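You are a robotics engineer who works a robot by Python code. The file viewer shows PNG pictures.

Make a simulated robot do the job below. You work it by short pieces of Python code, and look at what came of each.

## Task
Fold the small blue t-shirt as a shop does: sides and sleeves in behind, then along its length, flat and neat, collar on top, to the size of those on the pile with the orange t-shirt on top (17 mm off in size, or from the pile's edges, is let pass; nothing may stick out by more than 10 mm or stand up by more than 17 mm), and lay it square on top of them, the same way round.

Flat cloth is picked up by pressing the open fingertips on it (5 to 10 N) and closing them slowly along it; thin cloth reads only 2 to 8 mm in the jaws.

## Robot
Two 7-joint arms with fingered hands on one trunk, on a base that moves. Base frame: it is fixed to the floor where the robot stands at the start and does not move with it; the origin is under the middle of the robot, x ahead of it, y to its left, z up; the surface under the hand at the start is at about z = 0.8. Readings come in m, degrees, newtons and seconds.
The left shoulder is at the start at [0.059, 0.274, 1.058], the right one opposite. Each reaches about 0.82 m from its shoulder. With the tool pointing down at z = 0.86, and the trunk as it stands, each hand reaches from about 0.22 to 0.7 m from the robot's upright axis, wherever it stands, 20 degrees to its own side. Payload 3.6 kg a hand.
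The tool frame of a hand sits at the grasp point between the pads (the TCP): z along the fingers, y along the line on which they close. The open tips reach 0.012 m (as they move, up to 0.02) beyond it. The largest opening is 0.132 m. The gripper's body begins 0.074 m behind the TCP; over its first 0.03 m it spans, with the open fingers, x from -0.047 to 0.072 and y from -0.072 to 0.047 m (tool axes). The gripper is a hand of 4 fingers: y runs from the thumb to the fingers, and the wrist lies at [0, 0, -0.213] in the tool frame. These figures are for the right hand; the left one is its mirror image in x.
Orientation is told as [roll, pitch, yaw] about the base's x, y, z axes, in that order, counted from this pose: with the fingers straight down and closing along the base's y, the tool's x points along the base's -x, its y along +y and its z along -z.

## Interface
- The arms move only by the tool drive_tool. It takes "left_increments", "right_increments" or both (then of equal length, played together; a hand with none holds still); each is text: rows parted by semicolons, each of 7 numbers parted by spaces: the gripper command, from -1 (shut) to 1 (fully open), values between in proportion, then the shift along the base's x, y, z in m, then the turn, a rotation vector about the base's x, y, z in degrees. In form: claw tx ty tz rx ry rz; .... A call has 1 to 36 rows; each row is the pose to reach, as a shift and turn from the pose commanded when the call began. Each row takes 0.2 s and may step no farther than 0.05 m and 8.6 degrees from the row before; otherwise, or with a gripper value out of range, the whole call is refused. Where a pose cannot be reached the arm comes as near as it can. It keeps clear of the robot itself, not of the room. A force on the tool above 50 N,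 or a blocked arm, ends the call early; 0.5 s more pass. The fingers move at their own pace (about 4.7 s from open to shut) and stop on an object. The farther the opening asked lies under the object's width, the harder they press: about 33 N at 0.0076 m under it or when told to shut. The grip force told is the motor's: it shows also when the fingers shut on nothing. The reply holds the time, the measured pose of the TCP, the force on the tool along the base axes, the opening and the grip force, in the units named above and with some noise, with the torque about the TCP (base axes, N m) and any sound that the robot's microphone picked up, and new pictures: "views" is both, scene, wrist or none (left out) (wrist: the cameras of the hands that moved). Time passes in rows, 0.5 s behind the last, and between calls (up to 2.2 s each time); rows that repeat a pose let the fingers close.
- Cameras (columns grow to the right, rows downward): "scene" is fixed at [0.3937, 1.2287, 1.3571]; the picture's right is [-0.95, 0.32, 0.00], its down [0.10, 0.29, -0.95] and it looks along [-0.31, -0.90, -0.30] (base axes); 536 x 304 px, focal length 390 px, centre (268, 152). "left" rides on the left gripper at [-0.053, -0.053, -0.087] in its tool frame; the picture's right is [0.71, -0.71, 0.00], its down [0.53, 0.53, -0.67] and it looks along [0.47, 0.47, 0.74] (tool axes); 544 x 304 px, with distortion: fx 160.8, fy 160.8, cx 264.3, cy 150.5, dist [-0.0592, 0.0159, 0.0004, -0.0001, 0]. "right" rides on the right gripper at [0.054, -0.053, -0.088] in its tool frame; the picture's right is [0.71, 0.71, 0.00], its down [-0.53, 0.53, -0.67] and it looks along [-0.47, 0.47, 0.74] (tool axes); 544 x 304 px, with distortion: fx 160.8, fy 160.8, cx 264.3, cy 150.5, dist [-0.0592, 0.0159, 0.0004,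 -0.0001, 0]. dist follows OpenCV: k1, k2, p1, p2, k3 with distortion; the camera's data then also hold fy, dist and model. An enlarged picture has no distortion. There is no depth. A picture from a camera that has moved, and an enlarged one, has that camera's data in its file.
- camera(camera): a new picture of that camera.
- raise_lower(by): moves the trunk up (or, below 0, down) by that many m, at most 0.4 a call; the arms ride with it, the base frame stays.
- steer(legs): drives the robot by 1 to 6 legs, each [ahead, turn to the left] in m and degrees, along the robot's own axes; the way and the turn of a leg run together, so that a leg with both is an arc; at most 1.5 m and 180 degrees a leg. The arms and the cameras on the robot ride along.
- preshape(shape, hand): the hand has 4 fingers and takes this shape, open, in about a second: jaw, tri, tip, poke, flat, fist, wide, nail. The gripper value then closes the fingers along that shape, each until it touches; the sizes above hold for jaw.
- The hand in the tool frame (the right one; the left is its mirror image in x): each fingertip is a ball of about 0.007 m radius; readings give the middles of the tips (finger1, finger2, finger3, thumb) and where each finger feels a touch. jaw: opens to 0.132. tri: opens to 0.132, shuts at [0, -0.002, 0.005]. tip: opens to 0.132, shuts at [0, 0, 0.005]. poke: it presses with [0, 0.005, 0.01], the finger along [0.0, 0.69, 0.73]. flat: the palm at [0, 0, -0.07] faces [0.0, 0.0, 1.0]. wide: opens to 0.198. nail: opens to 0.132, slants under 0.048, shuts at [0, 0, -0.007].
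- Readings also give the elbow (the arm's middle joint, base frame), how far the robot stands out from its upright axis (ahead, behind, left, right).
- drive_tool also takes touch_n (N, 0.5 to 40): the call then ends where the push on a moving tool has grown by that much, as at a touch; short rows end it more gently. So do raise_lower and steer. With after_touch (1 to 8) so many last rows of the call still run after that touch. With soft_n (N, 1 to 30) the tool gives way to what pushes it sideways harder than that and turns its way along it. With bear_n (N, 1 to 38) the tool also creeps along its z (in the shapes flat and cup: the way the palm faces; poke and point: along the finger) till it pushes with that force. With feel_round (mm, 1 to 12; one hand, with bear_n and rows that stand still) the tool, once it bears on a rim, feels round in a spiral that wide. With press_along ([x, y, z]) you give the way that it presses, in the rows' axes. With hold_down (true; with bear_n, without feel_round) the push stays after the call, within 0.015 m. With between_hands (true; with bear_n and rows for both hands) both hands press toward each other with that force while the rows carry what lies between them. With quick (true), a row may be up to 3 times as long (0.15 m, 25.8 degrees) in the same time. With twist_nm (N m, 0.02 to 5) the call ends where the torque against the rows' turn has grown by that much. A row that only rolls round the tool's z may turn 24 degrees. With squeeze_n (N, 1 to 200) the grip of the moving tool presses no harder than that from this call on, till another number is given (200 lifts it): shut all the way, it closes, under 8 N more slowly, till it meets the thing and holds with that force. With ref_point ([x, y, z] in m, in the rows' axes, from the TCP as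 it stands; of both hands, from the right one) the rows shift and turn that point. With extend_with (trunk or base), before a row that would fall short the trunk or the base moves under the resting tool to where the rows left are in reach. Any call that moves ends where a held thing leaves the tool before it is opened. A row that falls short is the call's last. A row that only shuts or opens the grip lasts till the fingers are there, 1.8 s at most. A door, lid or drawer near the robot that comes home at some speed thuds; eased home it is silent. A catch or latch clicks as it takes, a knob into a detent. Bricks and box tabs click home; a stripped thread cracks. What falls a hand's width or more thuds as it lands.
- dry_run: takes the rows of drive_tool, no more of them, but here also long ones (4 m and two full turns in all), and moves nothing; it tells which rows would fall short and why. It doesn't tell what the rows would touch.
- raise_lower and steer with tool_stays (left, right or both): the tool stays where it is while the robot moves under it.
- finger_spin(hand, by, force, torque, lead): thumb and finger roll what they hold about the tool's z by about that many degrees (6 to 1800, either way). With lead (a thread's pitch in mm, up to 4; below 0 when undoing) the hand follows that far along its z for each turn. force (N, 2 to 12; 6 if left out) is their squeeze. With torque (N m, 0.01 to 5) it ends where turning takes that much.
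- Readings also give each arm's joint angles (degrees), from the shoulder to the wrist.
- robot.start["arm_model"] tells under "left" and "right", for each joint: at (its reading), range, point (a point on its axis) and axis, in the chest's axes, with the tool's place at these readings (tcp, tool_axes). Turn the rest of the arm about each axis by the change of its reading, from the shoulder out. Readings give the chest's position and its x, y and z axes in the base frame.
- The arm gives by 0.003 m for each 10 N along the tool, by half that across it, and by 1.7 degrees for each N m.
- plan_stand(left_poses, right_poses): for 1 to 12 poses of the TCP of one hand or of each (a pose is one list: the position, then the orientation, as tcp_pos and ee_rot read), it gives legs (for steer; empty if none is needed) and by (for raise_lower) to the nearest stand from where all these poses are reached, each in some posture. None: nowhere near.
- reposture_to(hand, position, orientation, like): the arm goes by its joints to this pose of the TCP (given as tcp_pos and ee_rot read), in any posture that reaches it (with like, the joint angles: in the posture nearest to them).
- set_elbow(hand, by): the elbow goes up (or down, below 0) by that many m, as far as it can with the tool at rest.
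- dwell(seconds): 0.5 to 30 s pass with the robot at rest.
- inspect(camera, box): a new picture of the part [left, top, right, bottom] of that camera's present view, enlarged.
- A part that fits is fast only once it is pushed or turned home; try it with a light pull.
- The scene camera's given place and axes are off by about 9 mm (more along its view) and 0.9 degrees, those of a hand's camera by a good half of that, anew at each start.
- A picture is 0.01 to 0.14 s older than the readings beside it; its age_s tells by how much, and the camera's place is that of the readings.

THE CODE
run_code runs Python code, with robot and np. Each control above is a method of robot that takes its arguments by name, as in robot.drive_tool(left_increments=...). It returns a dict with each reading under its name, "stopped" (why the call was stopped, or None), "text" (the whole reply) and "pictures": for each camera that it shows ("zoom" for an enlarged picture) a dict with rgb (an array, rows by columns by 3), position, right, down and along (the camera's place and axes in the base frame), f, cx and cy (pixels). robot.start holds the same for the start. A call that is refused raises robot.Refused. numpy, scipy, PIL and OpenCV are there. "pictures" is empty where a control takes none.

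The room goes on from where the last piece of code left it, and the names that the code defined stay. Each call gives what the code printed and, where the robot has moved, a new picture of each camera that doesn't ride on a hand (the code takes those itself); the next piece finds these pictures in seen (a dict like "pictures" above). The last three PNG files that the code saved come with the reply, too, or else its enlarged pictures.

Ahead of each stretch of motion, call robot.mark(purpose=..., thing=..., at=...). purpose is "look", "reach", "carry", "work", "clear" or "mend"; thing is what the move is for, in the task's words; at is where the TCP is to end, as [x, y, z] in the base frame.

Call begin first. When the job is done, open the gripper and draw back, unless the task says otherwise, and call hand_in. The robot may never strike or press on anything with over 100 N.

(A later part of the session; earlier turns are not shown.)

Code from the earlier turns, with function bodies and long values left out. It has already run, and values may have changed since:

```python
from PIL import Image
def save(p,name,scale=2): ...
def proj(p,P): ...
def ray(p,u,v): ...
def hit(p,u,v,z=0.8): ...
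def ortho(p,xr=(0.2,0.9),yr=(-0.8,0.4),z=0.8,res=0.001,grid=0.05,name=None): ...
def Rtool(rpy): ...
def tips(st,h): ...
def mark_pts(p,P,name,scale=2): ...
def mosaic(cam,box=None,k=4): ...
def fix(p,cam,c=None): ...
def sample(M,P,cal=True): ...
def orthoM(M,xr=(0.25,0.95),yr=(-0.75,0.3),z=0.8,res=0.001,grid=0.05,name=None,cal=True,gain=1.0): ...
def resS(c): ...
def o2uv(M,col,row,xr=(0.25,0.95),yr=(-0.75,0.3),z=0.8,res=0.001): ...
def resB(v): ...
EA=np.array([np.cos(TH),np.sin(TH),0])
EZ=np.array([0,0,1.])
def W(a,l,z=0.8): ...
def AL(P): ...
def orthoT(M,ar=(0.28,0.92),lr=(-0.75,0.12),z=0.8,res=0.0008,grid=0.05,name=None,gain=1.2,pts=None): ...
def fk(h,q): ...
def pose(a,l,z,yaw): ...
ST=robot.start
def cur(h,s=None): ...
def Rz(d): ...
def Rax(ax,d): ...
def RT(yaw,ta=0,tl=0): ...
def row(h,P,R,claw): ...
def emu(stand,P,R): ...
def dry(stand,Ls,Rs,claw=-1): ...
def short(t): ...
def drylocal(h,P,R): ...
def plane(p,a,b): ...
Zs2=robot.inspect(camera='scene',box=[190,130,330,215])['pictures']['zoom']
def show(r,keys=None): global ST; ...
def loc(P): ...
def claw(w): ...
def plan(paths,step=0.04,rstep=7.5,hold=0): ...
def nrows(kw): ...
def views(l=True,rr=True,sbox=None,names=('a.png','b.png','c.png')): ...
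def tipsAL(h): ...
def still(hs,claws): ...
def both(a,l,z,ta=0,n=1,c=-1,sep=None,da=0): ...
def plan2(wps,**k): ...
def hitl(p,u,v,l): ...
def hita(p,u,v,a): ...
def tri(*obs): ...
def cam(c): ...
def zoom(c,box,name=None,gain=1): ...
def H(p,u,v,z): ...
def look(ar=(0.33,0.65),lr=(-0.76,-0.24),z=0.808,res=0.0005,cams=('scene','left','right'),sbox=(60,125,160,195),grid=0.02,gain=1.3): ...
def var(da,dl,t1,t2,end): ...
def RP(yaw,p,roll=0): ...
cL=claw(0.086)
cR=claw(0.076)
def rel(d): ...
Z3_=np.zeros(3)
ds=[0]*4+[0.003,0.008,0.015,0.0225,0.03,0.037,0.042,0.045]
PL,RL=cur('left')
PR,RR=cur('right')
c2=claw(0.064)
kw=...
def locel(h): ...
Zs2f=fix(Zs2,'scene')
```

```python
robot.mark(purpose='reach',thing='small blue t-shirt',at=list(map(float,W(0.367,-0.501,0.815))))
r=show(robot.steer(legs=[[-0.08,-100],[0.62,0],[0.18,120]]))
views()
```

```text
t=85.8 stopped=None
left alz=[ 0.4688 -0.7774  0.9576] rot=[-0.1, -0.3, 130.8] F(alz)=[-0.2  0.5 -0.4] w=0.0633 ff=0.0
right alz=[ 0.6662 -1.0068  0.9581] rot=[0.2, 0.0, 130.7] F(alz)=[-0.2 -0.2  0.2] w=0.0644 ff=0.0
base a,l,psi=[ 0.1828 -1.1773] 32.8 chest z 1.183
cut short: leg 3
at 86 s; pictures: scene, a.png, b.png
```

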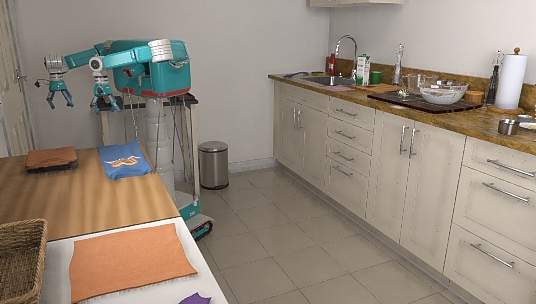

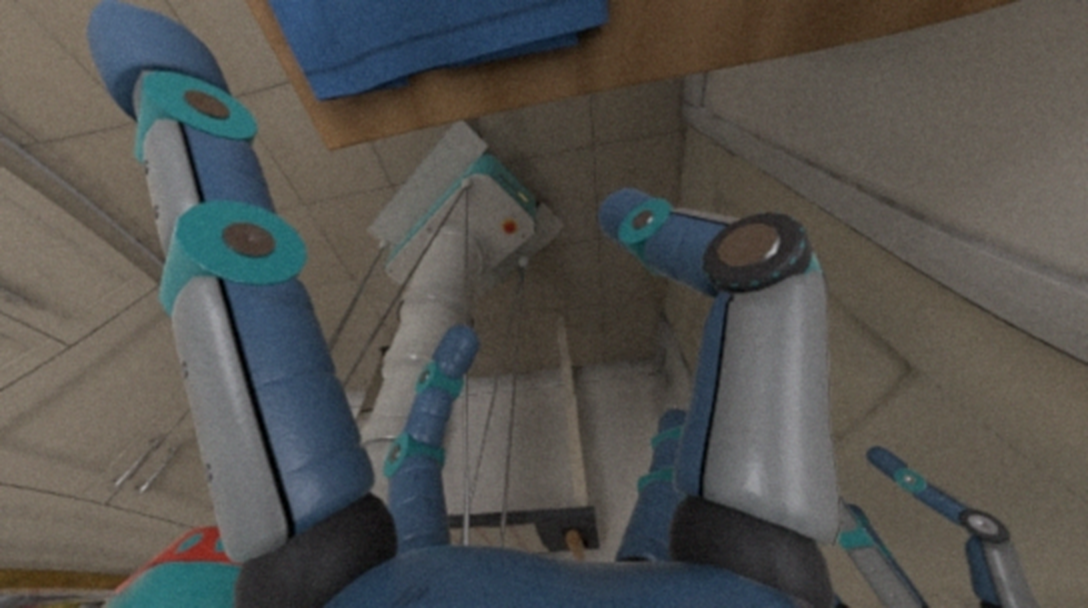

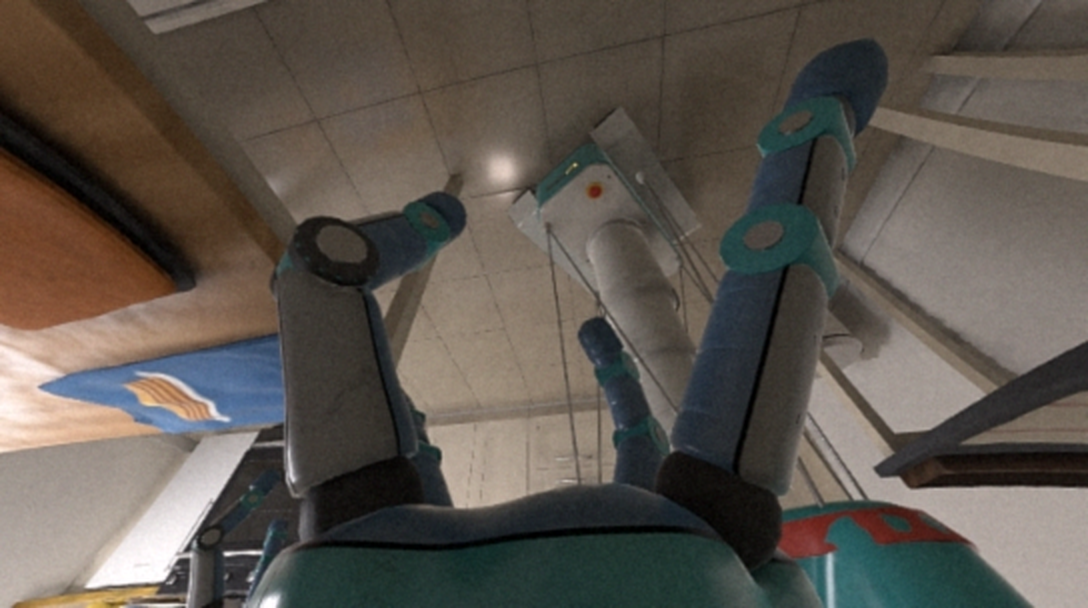

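```python
print(r['text'])
Zb=zoom('right',[180,40,380,170],'b.png',1.5)
Zc=zoom('right',[380,0,544,260],'c.png',1.5)
Za=zoom('scene',[80,80,240,250],'a.png',1.3)
```

```text
t: 85.8
left_tcp_pos: [0.5538, -0.7193, 0.9576]
left_ee_rot: [-0.1, -0.3, 130.8]
left_wrist_force: [-0.3, 0.5, -0.4]
left_ft_torque: [-0.08, -0.04, -0.02]
left_grip_width: 0.0633
left_finger_force: 0.0
left_shape: tip
left_fingertips: [[-0.095, -0.0007, -0.0079], [-0.0007, 0.0373, 0.0052], [0.096, 0.0001, -0.0106], [-0.0001, -0.039, 0.0045]]
left_joint angles: [87.2, 52.0, -85.0, 102.6, -86.2, 77.7, 68.7]
left_elbow: [0.29, -0.6159, 1.233]
right_tcp_pos: [0.7759, -0.9249, 0.9581]
right_ee_rot: [0.2, 0.0, 130.7]
right_wrist_force: [-0.2, -0.2, 0.2]
right_ft_torque: [0.04, -0.04, 0.0]
right_grip_width: 0.0644
right_finger_force: 0.0
right_shape: tip
right_fingertips: [[0.0933, -0.0005, -0.0054], [-0.0005, 0.0382, 0.0049], [-0.0938, 0.0004, -0.007], [0.0007, -0.0384, 0.0051]]
right_joint angles: [70.7, 32.1, -55.2, 85.9, 74.8, -100.9, -118.8]
right_elbow: [0.8058, -1.2102, 1.1271]
trunk travel left (down, up): [-0.461, 0.215]
robot x, y, heading: [0.3149, -1.149, 39.3]
stands out: [0.57, 0.25, 0.5, 0.43]
chest position: [0.3215, -1.1438, 1.1835]
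chest axes: [[0.7718, 0.6356, -0.0196], [-0.6357, 0.7719, 0.0001], [0.0152, 0.0124, 0.9998]]
cut short: leg 3
at 86 s; pictures: b.png, c.png, a.png
```

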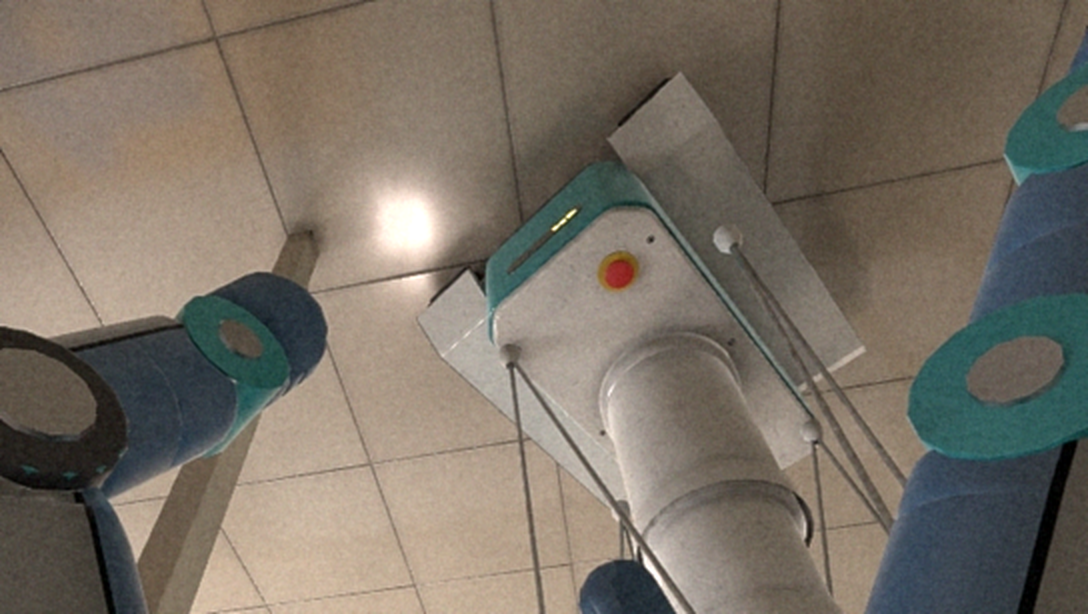

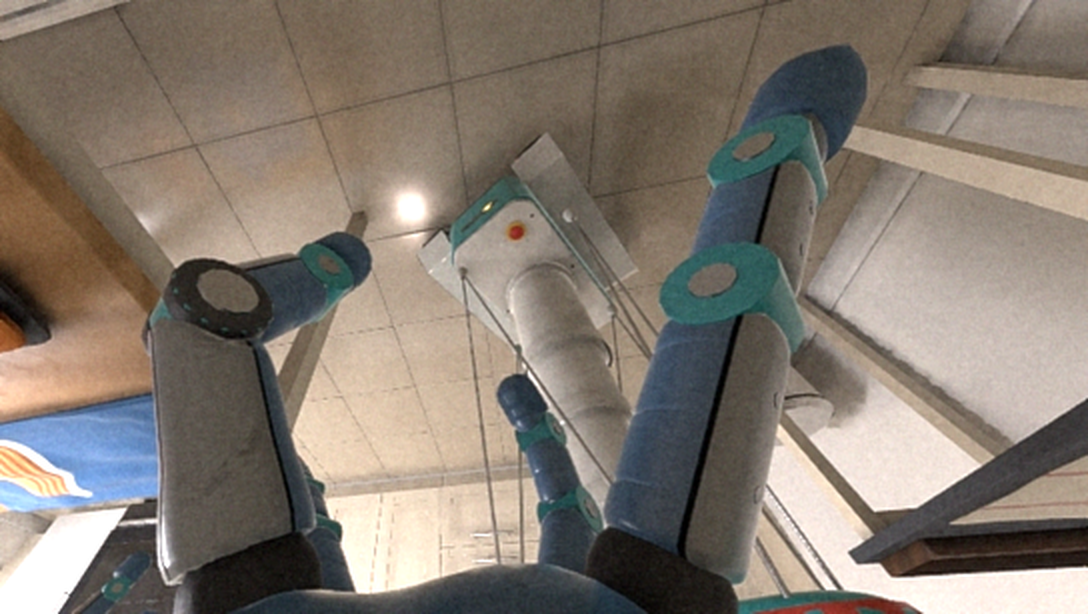

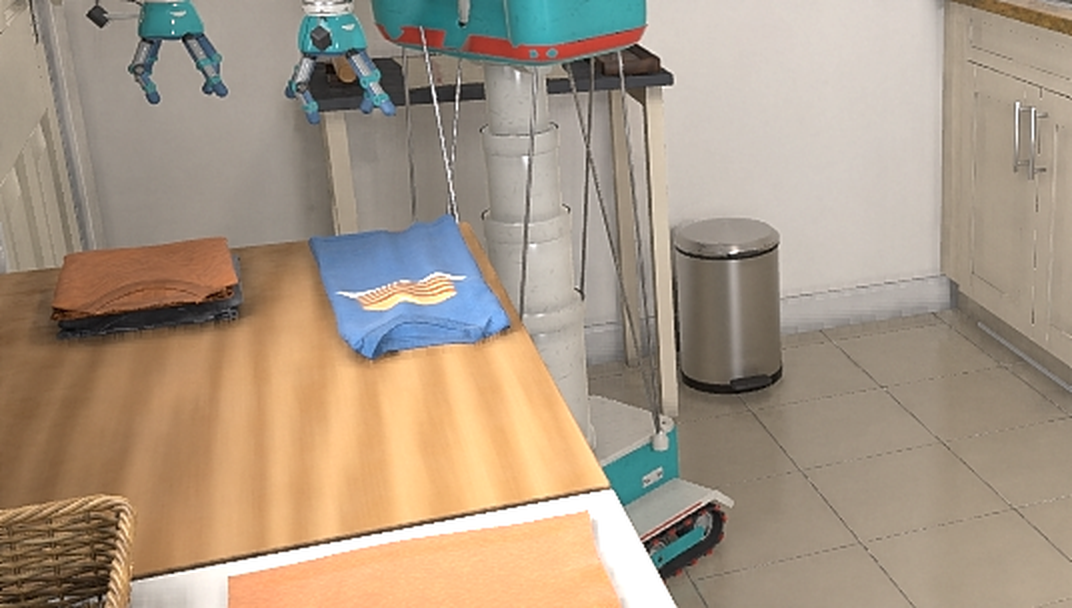

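```python
print('leg foot',H(Zb,290,235,0),H(Zb,314,232,0))
x,y,hd=ST['robot x, y, heading']
print('base corners',[loc(hit(Zb,u/2,v/2,0.12)).round(3) for u,v in[(680,72),(418,318),(470,270)]],[loc(hit(Zb,u/2,v/2,0.12)).round(3) for u,v in[(600,160),(490,258)]])
r=show(robot.steer(legs=[[0.16,41]]))
x,y,hd=ST['robot x, y, heading']
print('leg local',loc(W(0.375,-0.725,0)).round(3),'R pick',loc(W(0.493,-0.4965,0)).round(3),'L pick',loc(W(0.367,-0.501,0)).round(3),'elbow',AL(ST['right_elbow']).round(3))
views(sbox=[10,110,170,200])
```

```text
leg foot [ 0.4012 -0.6988  0.    ] [ 0.3987 -0.7339  0.    ]
base corners [array([ 0.266, -0.223,  0.12 ]), array([0.264, 0.197, 0.12 ]), array([0.264, 0.099, 0.12 ])] [array([ 0.254, -0.105,  0.12 ]), array([0.258, 0.069, 0.12 ])]
t=88.6 stopped=None
left alz=[ 0.2604 -0.5668  0.9574] rot=[-0.1, -0.3, 171.7] F(alz)=[-0.6 -0.   0. ] w=0.0633 ff=0.1
right alz=[ 0.5596 -0.6117  0.9582] rot=[0.2, -0.1, 171.6] F(alz)=[-0.  -0.2  0. ] w=0.0644 ff=0.0
base a,l,psi=[ 0.3103 -1.0545] 74.0 chest z 1.184
leg local [0.335 0.029 0.   ] R pick [ 0.587 -0.022  0.   ] L pick [0.548 0.098 0.   ] elbow [ 0.745 -0.829  1.127]
at 89 s; pictures: scene, a.png, b.png, c.png
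```

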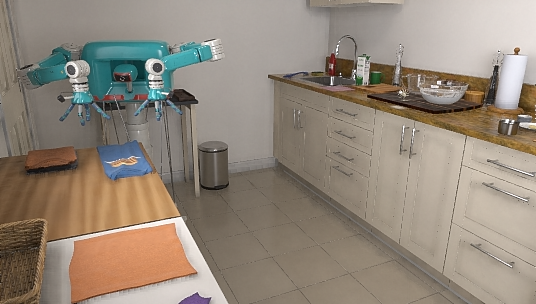

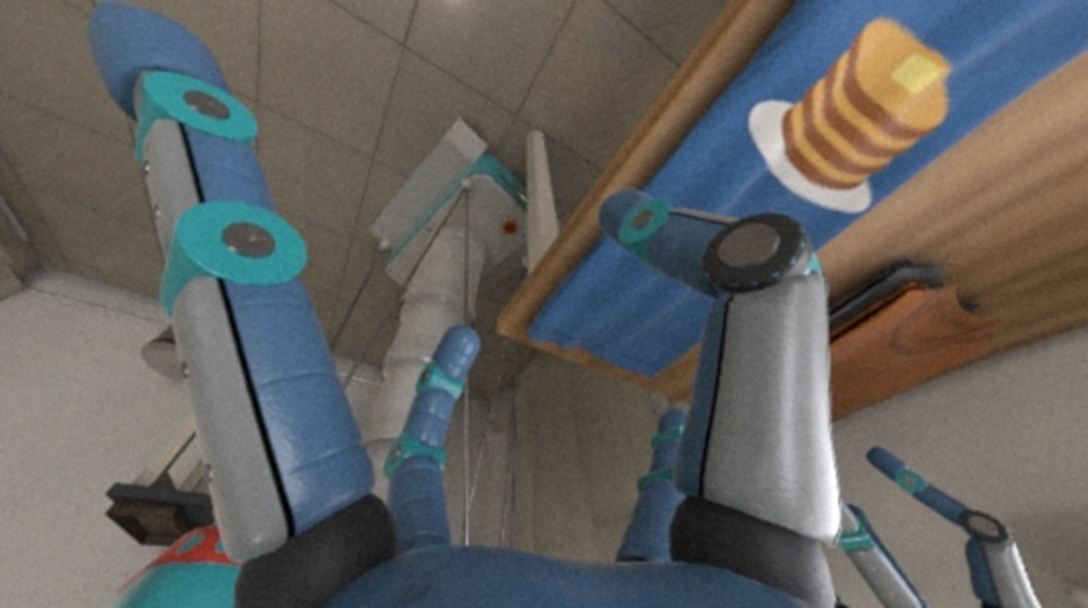

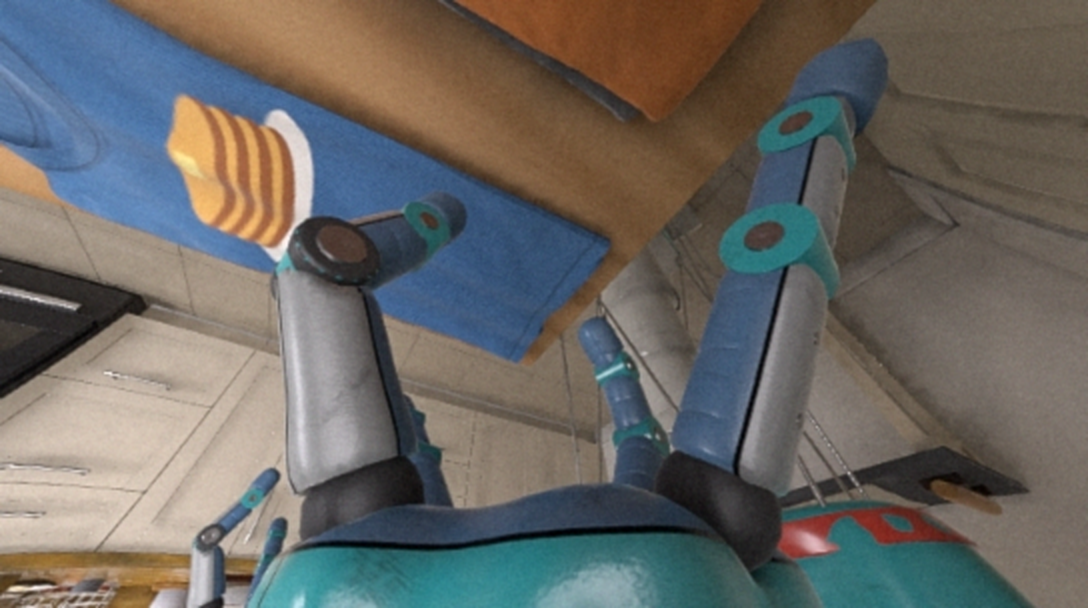

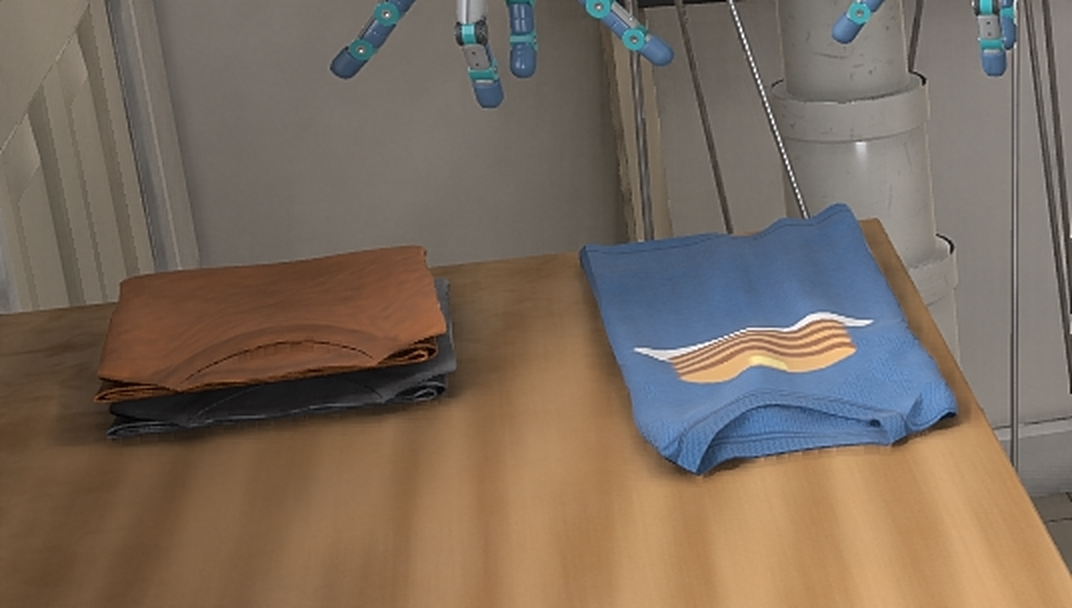

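```python
def look(ar=(0.33,0.65),lr=(-0.76,-0.24),z=0.808,res=0.0005,cams=('scene','left','right'),sbox=(60,125,160,195),grid=0.02,gain=1.3,wbox=(0,0,544,250)):
    out={}
    for c,n in zip(cams,('a.png','b.png','c.png')):
        M=mosaic(c,list(sbox) if c=='scene' else list(wbox),k=6 if c=='scene' else 3)
        orthoT(M,ar=ar,lr=lr,z=z,res=res,grid=grid,gain=gain,name=n);out[c]=M
    return out
LK=look(ar=(0.30,0.62),z=0.81)
```

```text
at 89 s; pictures: a.png, b.png, c.png
```

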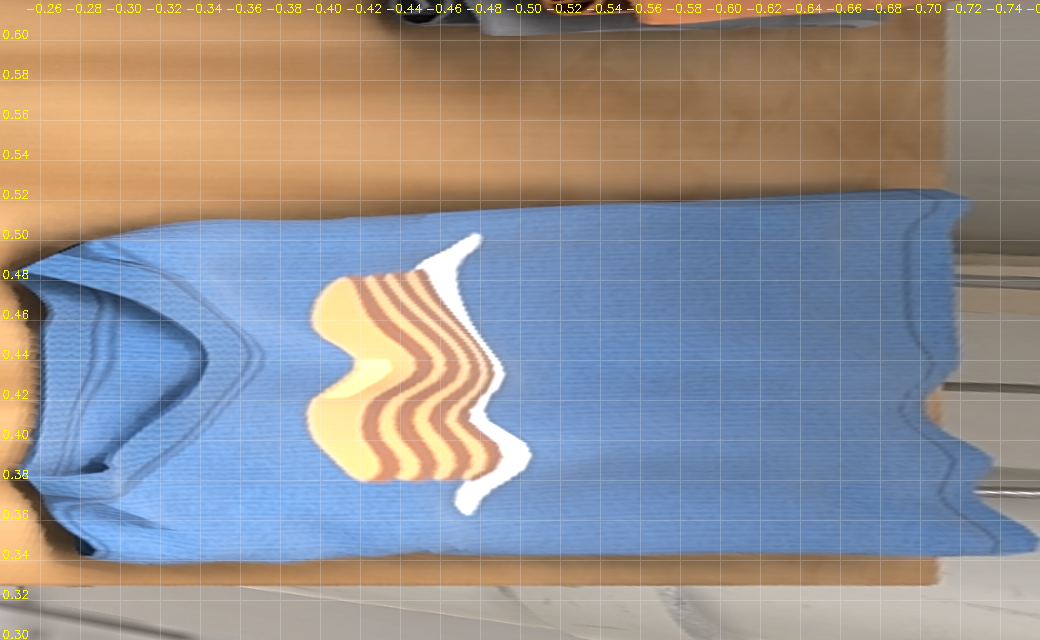

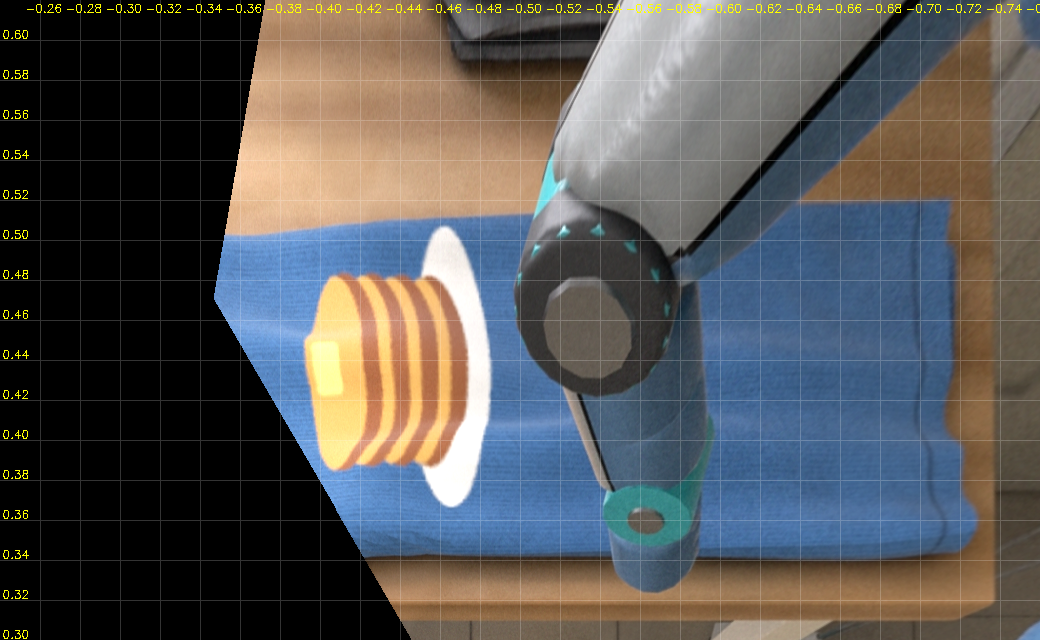

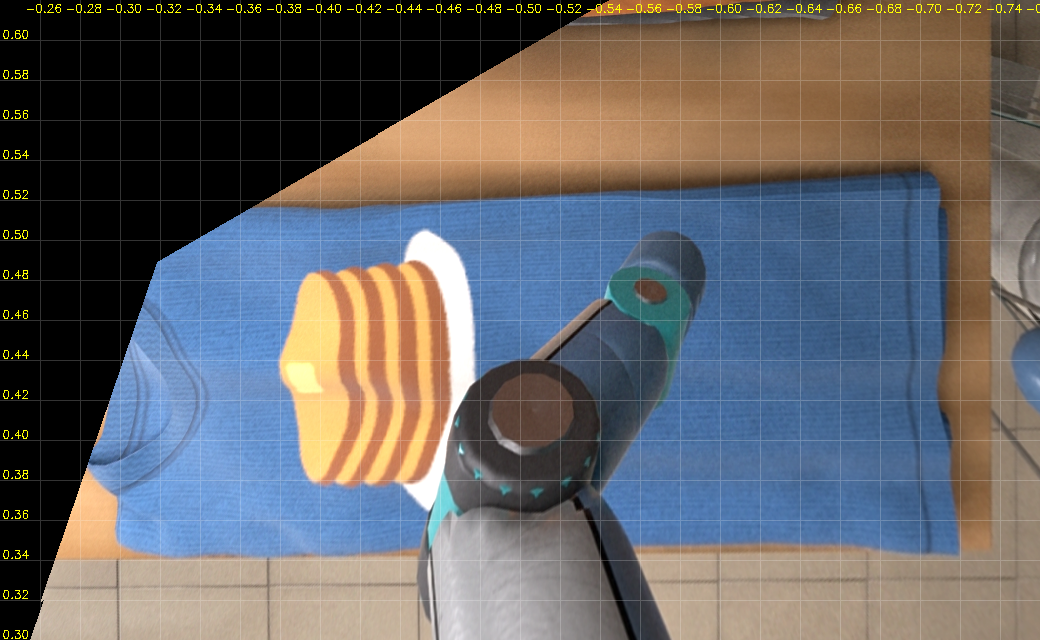

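```python
def pairs(l,z,p,a=0.366,roll=0,yw=166,sep=0.128,dl=0.006,dz=0.003):
    return (W(a,l,z),RP(yw,p,roll)),(W(a+sep,l+dl,z+dz),RP(yw,p,roll))
seq=[pairs(-0.498,0.87,0),pairs(-0.498,0.81,0),pairs(-0.45,0.875,12),pairs(-0.39,0.945,28),pairs(-0.33,1.02,45),pairs(-0.33,1.09,45)]
for stand in[(0.3103,-1.0545,74,0),(0.3103,-1.0545,74,-0.1),(0.317,-1.03,77,0),(0.317,-1.03,77,-0.08),(0.32,-1.02,80,0),(0.32,-1.02,80,-0.05)]:
    print(stand,short(dry(stand,[s_[0] for s_ in seq],[s_[1] for s_ in seq],claw=c2)))
```

```text
(0.3103, -1.0545, 74, 0) right hand would fall short: row 1, 2, 3, 4, 5, 6 (row 1: the arm is stretched; short by 0.013 m and 0.0 degrees; no clear posture reaches the last pose from here; it does with the base 0.1 m ahead and 0.0 to the left; with extend_with the robot looks for a place from which the rows are in reach)
(0.3103, -1.0545, 74, -0.1) right hand would fall short: row 2, 3, 4, 5, 6 (row 2: the arm would meet the robot's body; short by 0.035 m and 0.0 degrees; no clear posture reaches the last pose from here; it does with the base 0.1 m ahead and 0.0 to the left; with extend_with the robot looks for a place from which the rows are in reach)
(0.317, -1.03, 77, 0) every row is in reach
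(0.317, -1.03, 77, -0.08) right hand would fall short: row 6 (row 6: the arm would meet the robot's body; short by 0.019 m and 0.0 degrees; the last pose is in reach with the trunk moved by 0.05 m; with extend_with the robot looks for a place from which the rows are in reach)
(0.32, -1.02, 80, 0) every row is in reach
(0.32, -1.02, 80, -0.05) every row is in reach
at 89 s; pictures: scene
```

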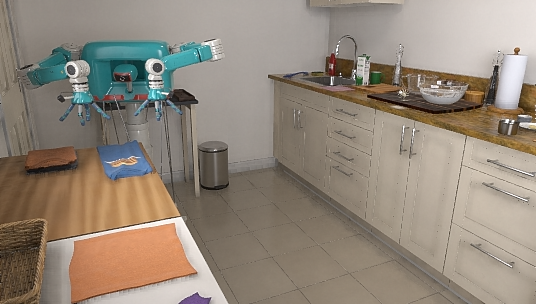

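```python
r=show(robot.steer(legs=[[0.028,6]]))
x,y,hd=ST['robot x, y, heading']
print('leg local',loc(W(0.365,-0.734,0)).round(3))
print(short(dry(None,[s_[0] for s_ in seq],[s_[1] for s_ in seq],claw=c2)))
```

```text
t=89.8 stopped=None
left alz=[ 0.222  -0.5459  0.9568] rot=[-0.1, -0.3, 177.5] F(alz)=[-0.4  0.3 -0.3] w=0.0633 ff=0.1
right alz=[ 0.5243 -0.5601  0.9579] rot=[0.3, -0.1, 177.4] F(alz)=[-0.  -0.1  0.2] w=0.0644 ff=0.1
base a,l,psi=[ 0.3186 -1.0246] 79.6 chest z 1.183
leg local [0.294 0.007 0.   ]
every row is in reach
at 90 s; pictures: scene
```

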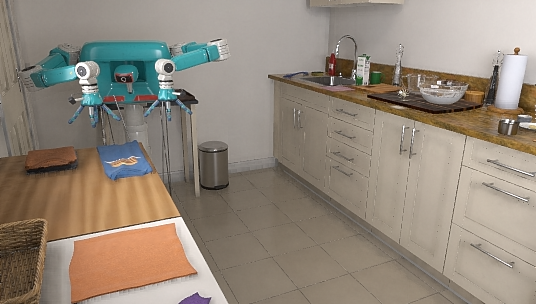

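```python
robot.mark(purpose='reach',thing='small blue t-shirt',at=list(map(float,W(0.366,-0.498,0.812))))
kw=plan({'left':[(W(0.29,-0.501,0.90),RP(166,0),c2,5),(W(0.361,-0.499,0.85),RP(166,0),c2,6)],'right':[(W(0.503,-0.492,0.905),RP(166,0),c2,5),(W(0.496,-0.492,0.853),RP(166,0),c2,6)]},hold=1)
print(short(robot.dry_run(**kw)['text']))
r=show(robot.drive_tool(**kw))
ML2=mosaic('left',[100,0,450,240],k=3);MR2=mosaic('right',[100,0,450,240],k=3)
allt=[AL(p)[:2] for h in('left','right') for p in tips(ST,h)]
im=[orthoT(M,ar=(0.32,0.62),lr=(-0.60,-0.38),z=0.812,res=0.0004,grid=0.02,pts=allt) for M in(ML2,MR2)]
Image.fromarray(np.hstack(im)).save('a.png')
Za=zoom('scene',[60,110,170,190],'b.png',1.3)
```

```text
every row is in reach
t=92.6 stopped=None
left alz=[ 0.3604 -0.5008  0.8503] rot=[0.0, -0.2, 172.8] F(alz)=[-0.3  0.1 -0.1] w=0.0633 ff=0.0
right alz=[ 0.4961 -0.4929  0.8532] rot=[-0.3, 0.3, 172.6] F(alz)=[-0.4  0.1  0.1] w=0.0644 ff=0.0
base a,l,psi=[ 0.3186 -1.0246] 79.6 chest z 1.184
left joints allow a turn about the tool's z of: [220.0, -120.0]
right joints allow a turn about the tool's z of: [320.0, -40.0]
at 93 s; pictures: scene, a.png, b.png
```

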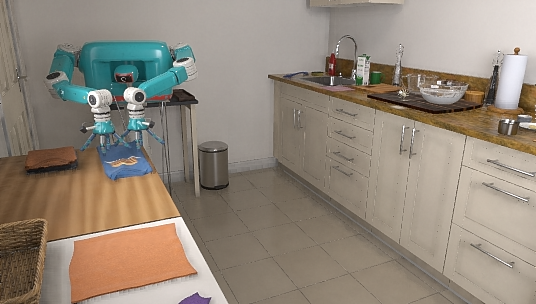

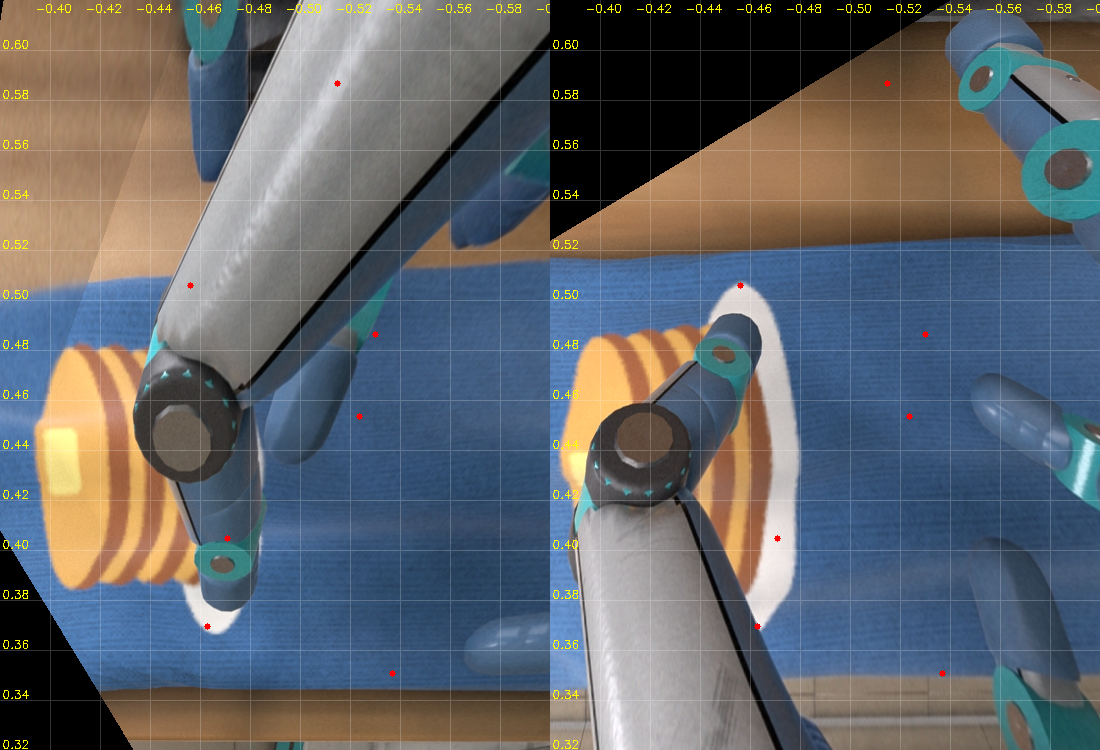

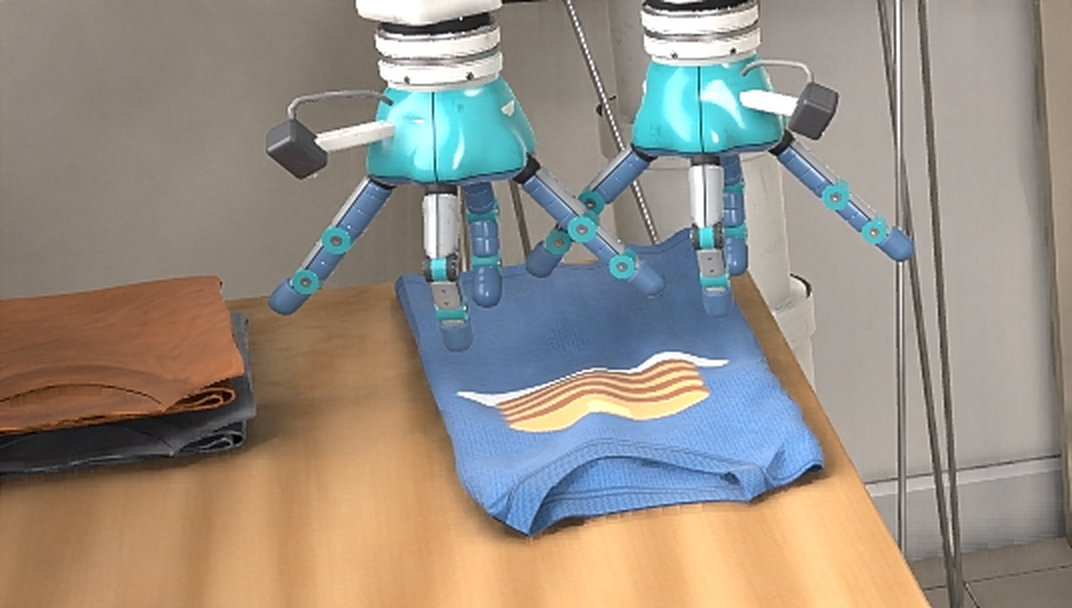

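```python
kw=plan({'left':[(W(0.3685,-0.501,0.83),RP(166,0),c2,3),(W(0.3685,-0.501,0.816),RP(166,0),c2,2)],'right':[(W(0.4955,-0.4915,0.833),RP(166,0),c2,3),(W(0.4955,-0.4915,0.82),RP(166,0),c2,2)]})
r=show(robot.drive_tool(**kw,touch_n=5))
r=show(robot.drive_tool(**still(['left','right'],[c2]*7),bear_n=7))
```

```text
t=94.5 stopped=None
left alz=[ 0.369  -0.4999  0.8164] rot=[0.2, 0.4, 172.4] F(alz)=[-0.5 -0.   0. ] w=0.0633 ff=0.1
right alz=[ 0.4948 -0.4917  0.82  ] rot=[0.2, -0.3, 172.6] F(alz)=[-0.1 -0.1  0.3] w=0.0644 ff=0.1
base a,l,psi=[ 0.3186 -1.0246] 79.6 chest z 1.184
left joints allow a turn about the tool's z of: [220.0, -120.0]
right joints allow a turn about the tool's z of: [320.0, -40.0]
t=96.0 stopped=None
left alz=[ 0.3691 -0.4997  0.8115] rot=[0.0, 0.4, 172.3] F(alz)=[-0.2 -0.1  6.8] w=0.0640 ff=0.0
right alz=[ 0.4954 -0.4913  0.8155] rot=[0.1, -0.3, 172.7] F(alz)=[ 1.  -0.1  7.4] w=0.0626 ff=0.1
base a,l,psi=[ 0.3186 -1.0246] 79.6 chest z 1.184
left joints allow a turn about the tool's z of: [220.0, -120.0]
right joints allow a turn about the tool's z of: [320.0, -40.0]
at 96 s; pictures: scene
```

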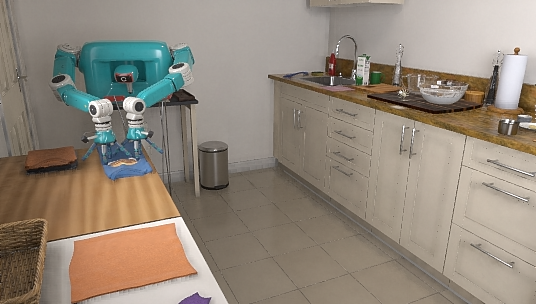

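```python
robot.mark(purpose='work',thing='small blue t-shirt',at=list(map(float,cur('left')[0])))
cl=list(np.linspace(c2,-1,13)[1:])
r=show(robot.drive_tool(**still(['left','right'],cl),bear_n=7))
print(r['left_fingertips'],r['right_fingertips'])
Za=zoom('left',[150,40,400,200],'a.png',1.3);Zb=zoom('right',[150,40,400,200],'b.png',1.3);Zc=zoom('scene',[75,125,165,185],'c.png',1.3)
```

```text
t=103.5 stopped=None
left alz=[ 0.3699 -0.4999  0.8067] rot=[0.0, 0.6, 172.4] F(alz)=[0.6 1.3 7. ] w=0.0192 ff=32.8
right alz=[ 0.4948 -0.491   0.811 ] rot=[0.0, -0.6, 172.7] F(alz)=[-0.5  0.4  7. ] w=0.0189 ff=32.7
base a,l,psi=[ 0.3186 -1.0246] 79.6 chest z 1.184
left joints allow a turn about the tool's z of: [220.0, -120.0]
right joints allow a turn about the tool's z of: [320.0, -40.0]
[[-0.0794, -0.0007, 0.0032], [-0.0007, 0.0087, 0.0012], [0.0796, 0.0, 0.002], [-0.0002, -0.0067, 0.0008]] [[0.0794, -0.0001, 0.0034], [-0.0008, 0.0089, 0.0012], [-0.0811, -0.0004, 0.0012], [-0.0004, -0.0086, 0.001]]
at 104 s; pictures: scene, a.png, b.png, c.png
```

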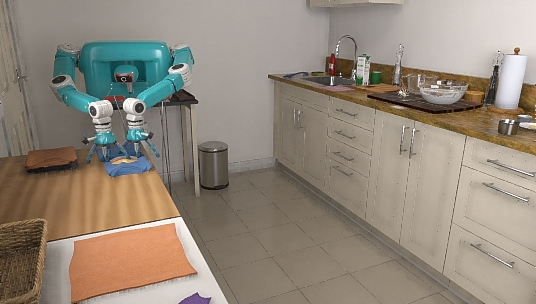

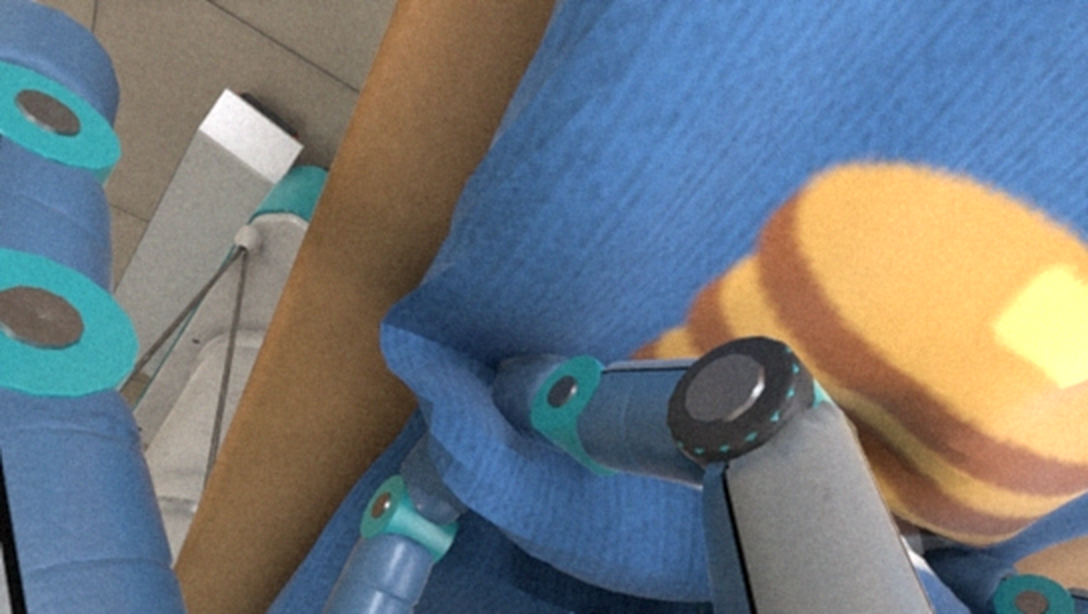

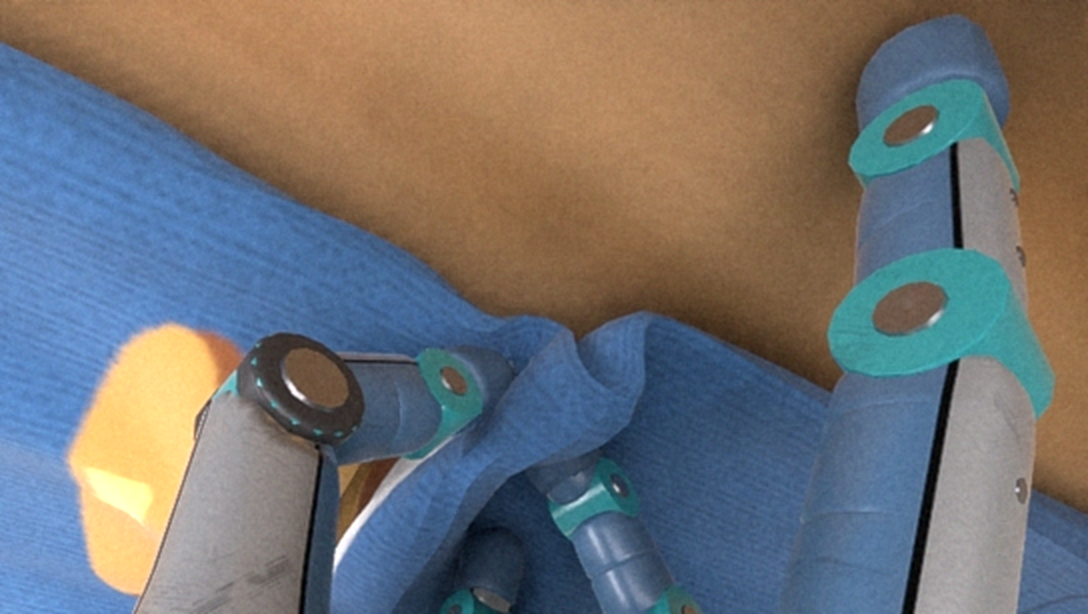

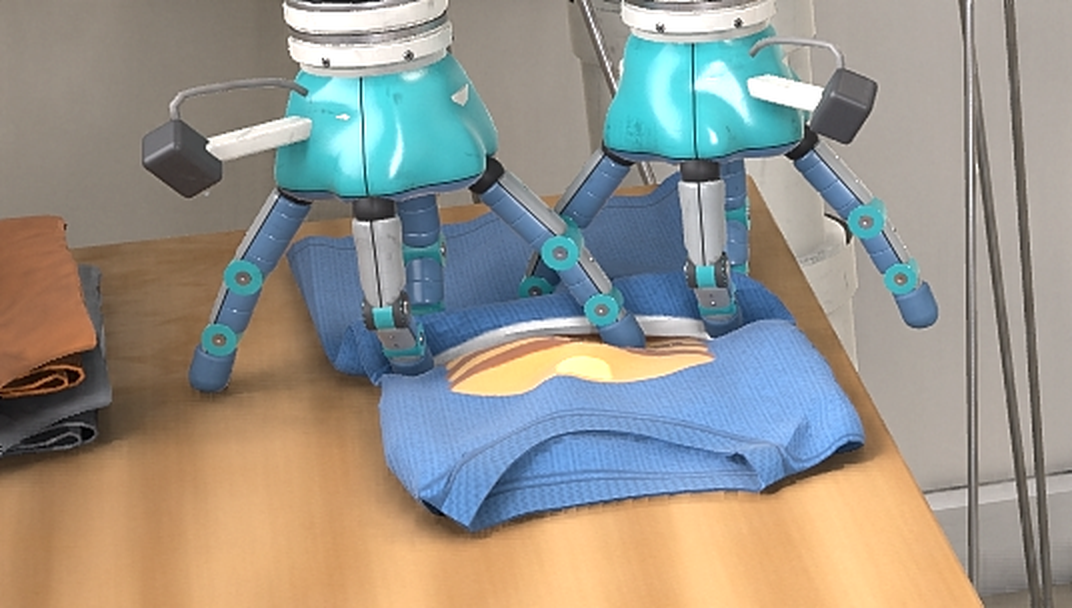

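```python
def pr(l,z,p,a=0.3695,n=1,roll=0,yw=166,sep=0.127,dl=0.0088,dz=0.004,c=-1):
    return (W(a,l,z),RP(yw,p,roll),c,n),(W(a+sep,l+dl,z+dz),RP(yw,p,roll),c,n)
robot.mark(purpose='work',thing='small blue t-shirt',at=list(map(float,W(0.365,-0.33,1.07))))
kw=plan2([pr(-0.499,0.82,0,n=2),pr(-0.475,0.85,6,n=3),pr(-0.41,0.92,24,a=0.367,n=7)],hold=1)
print(short(robot.dry_run(**kw)['text']))
r=show(robot.drive_tool(**kw))
views(sbox=[70,100,180,190])
```

```text
every row is in reach
t=106.7 stopped=None
left alz=[ 0.3661 -0.4097  0.9162] rot=[-24.0, -0.5, 172.4] F(alz)=[ 0.7  0.4 -0.4] w=0.0185 ff=32.7
right alz=[ 0.4939 -0.4018  0.9201] rot=[-23.7, 0.4, 172.2] F(alz)=[-0.8 -0.4 -0.1] w=0.0178 ff=33.5
base a,l,psi=[ 0.3186 -1.0246] 79.6 chest z 1.184
left joints allow a turn about the tool's z of: [230.0, -110.0]
right joints allow a turn about the tool's z of: [320.0, -50.0]
at 108 s; pictures: scene, a.png, b.png, c.png
```

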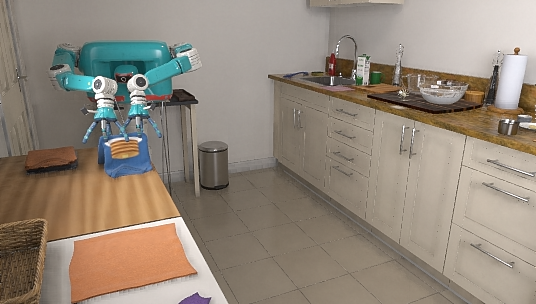

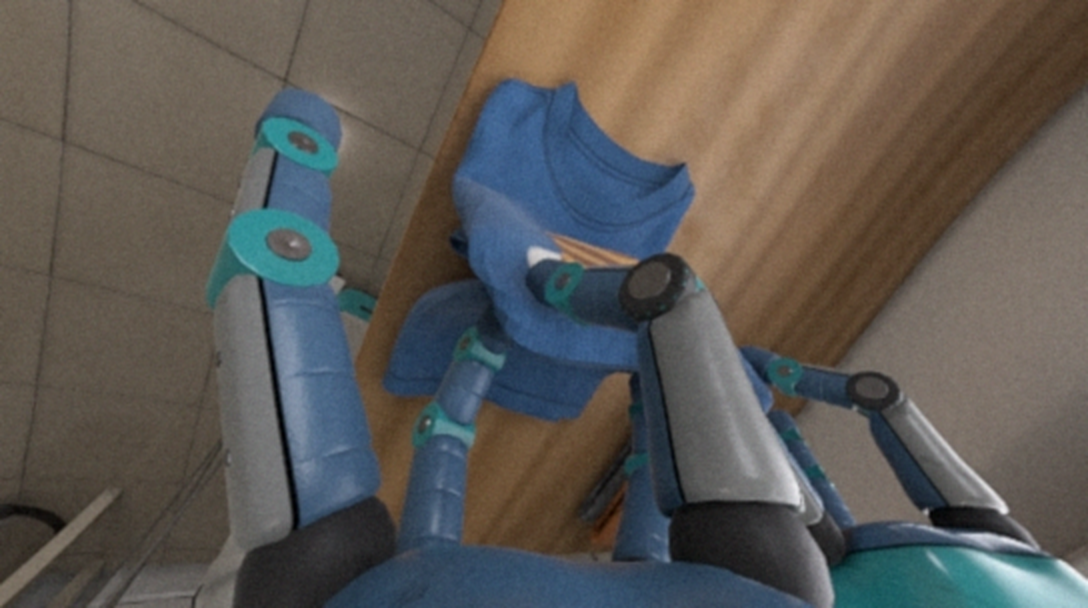

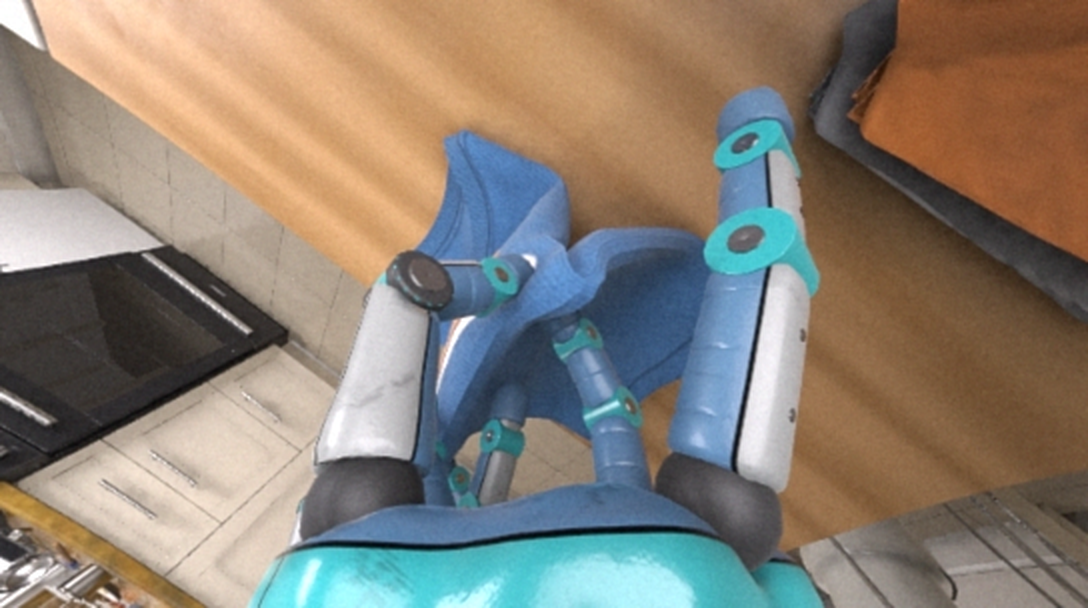

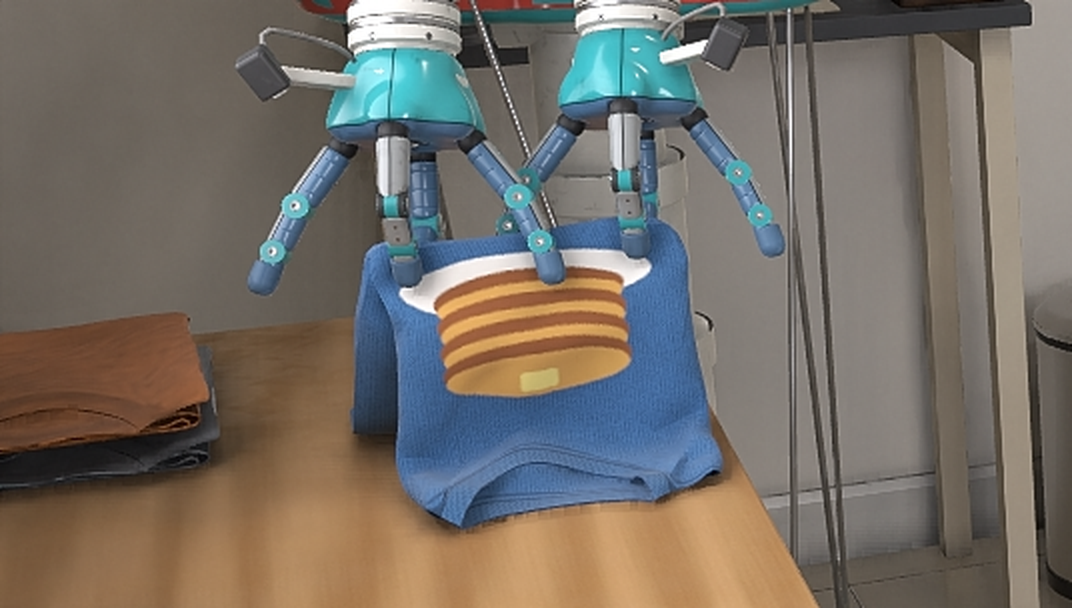

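```python
kw=plan2([pr(-0.36,0.975,36,a=0.365,n=6),pr(-0.335,1.02,42,a=0.364,n=5),pr(-0.335,1.055,42,a=0.364,n=3),pr(-0.345,1.10,40,a=0.366,n=4)],hold=2)
print(short(robot.dry_run(**kw)['text']))
r=show(robot.drive_tool(**kw))
Za=zoom('left',[130,30,420,250],'a.png',1.3);Zb=zoom('right',[130,30,420,250],'b.png',1.3);Zc=zoom('scene',[70,60,190,170],'c.png',1.3)
```

```text
every row is in reach
t=114.1 stopped=None
left alz=[ 0.3661 -0.345   1.0995] rot=[-40.2, 0.1, 172.5] F(alz)=[ 0.5  1.2 -0.5] w=0.0182 ff=32.2
right alz=[ 0.4931 -0.3359  1.1038] rot=[-40.1, -0.2, 172.6] F(alz)=[-0.8 -0.9 -0.1] w=0.0175 ff=32.4
base a,l,psi=[ 0.3186 -1.0246] 79.6 chest z 1.184
left joints allow a turn about the tool's z of: [230.0, -120.0]
right joints allow a turn about the tool's z of: [320.0, -40.0]
at 115 s; pictures: scene, a.png, b.png, c.png
```

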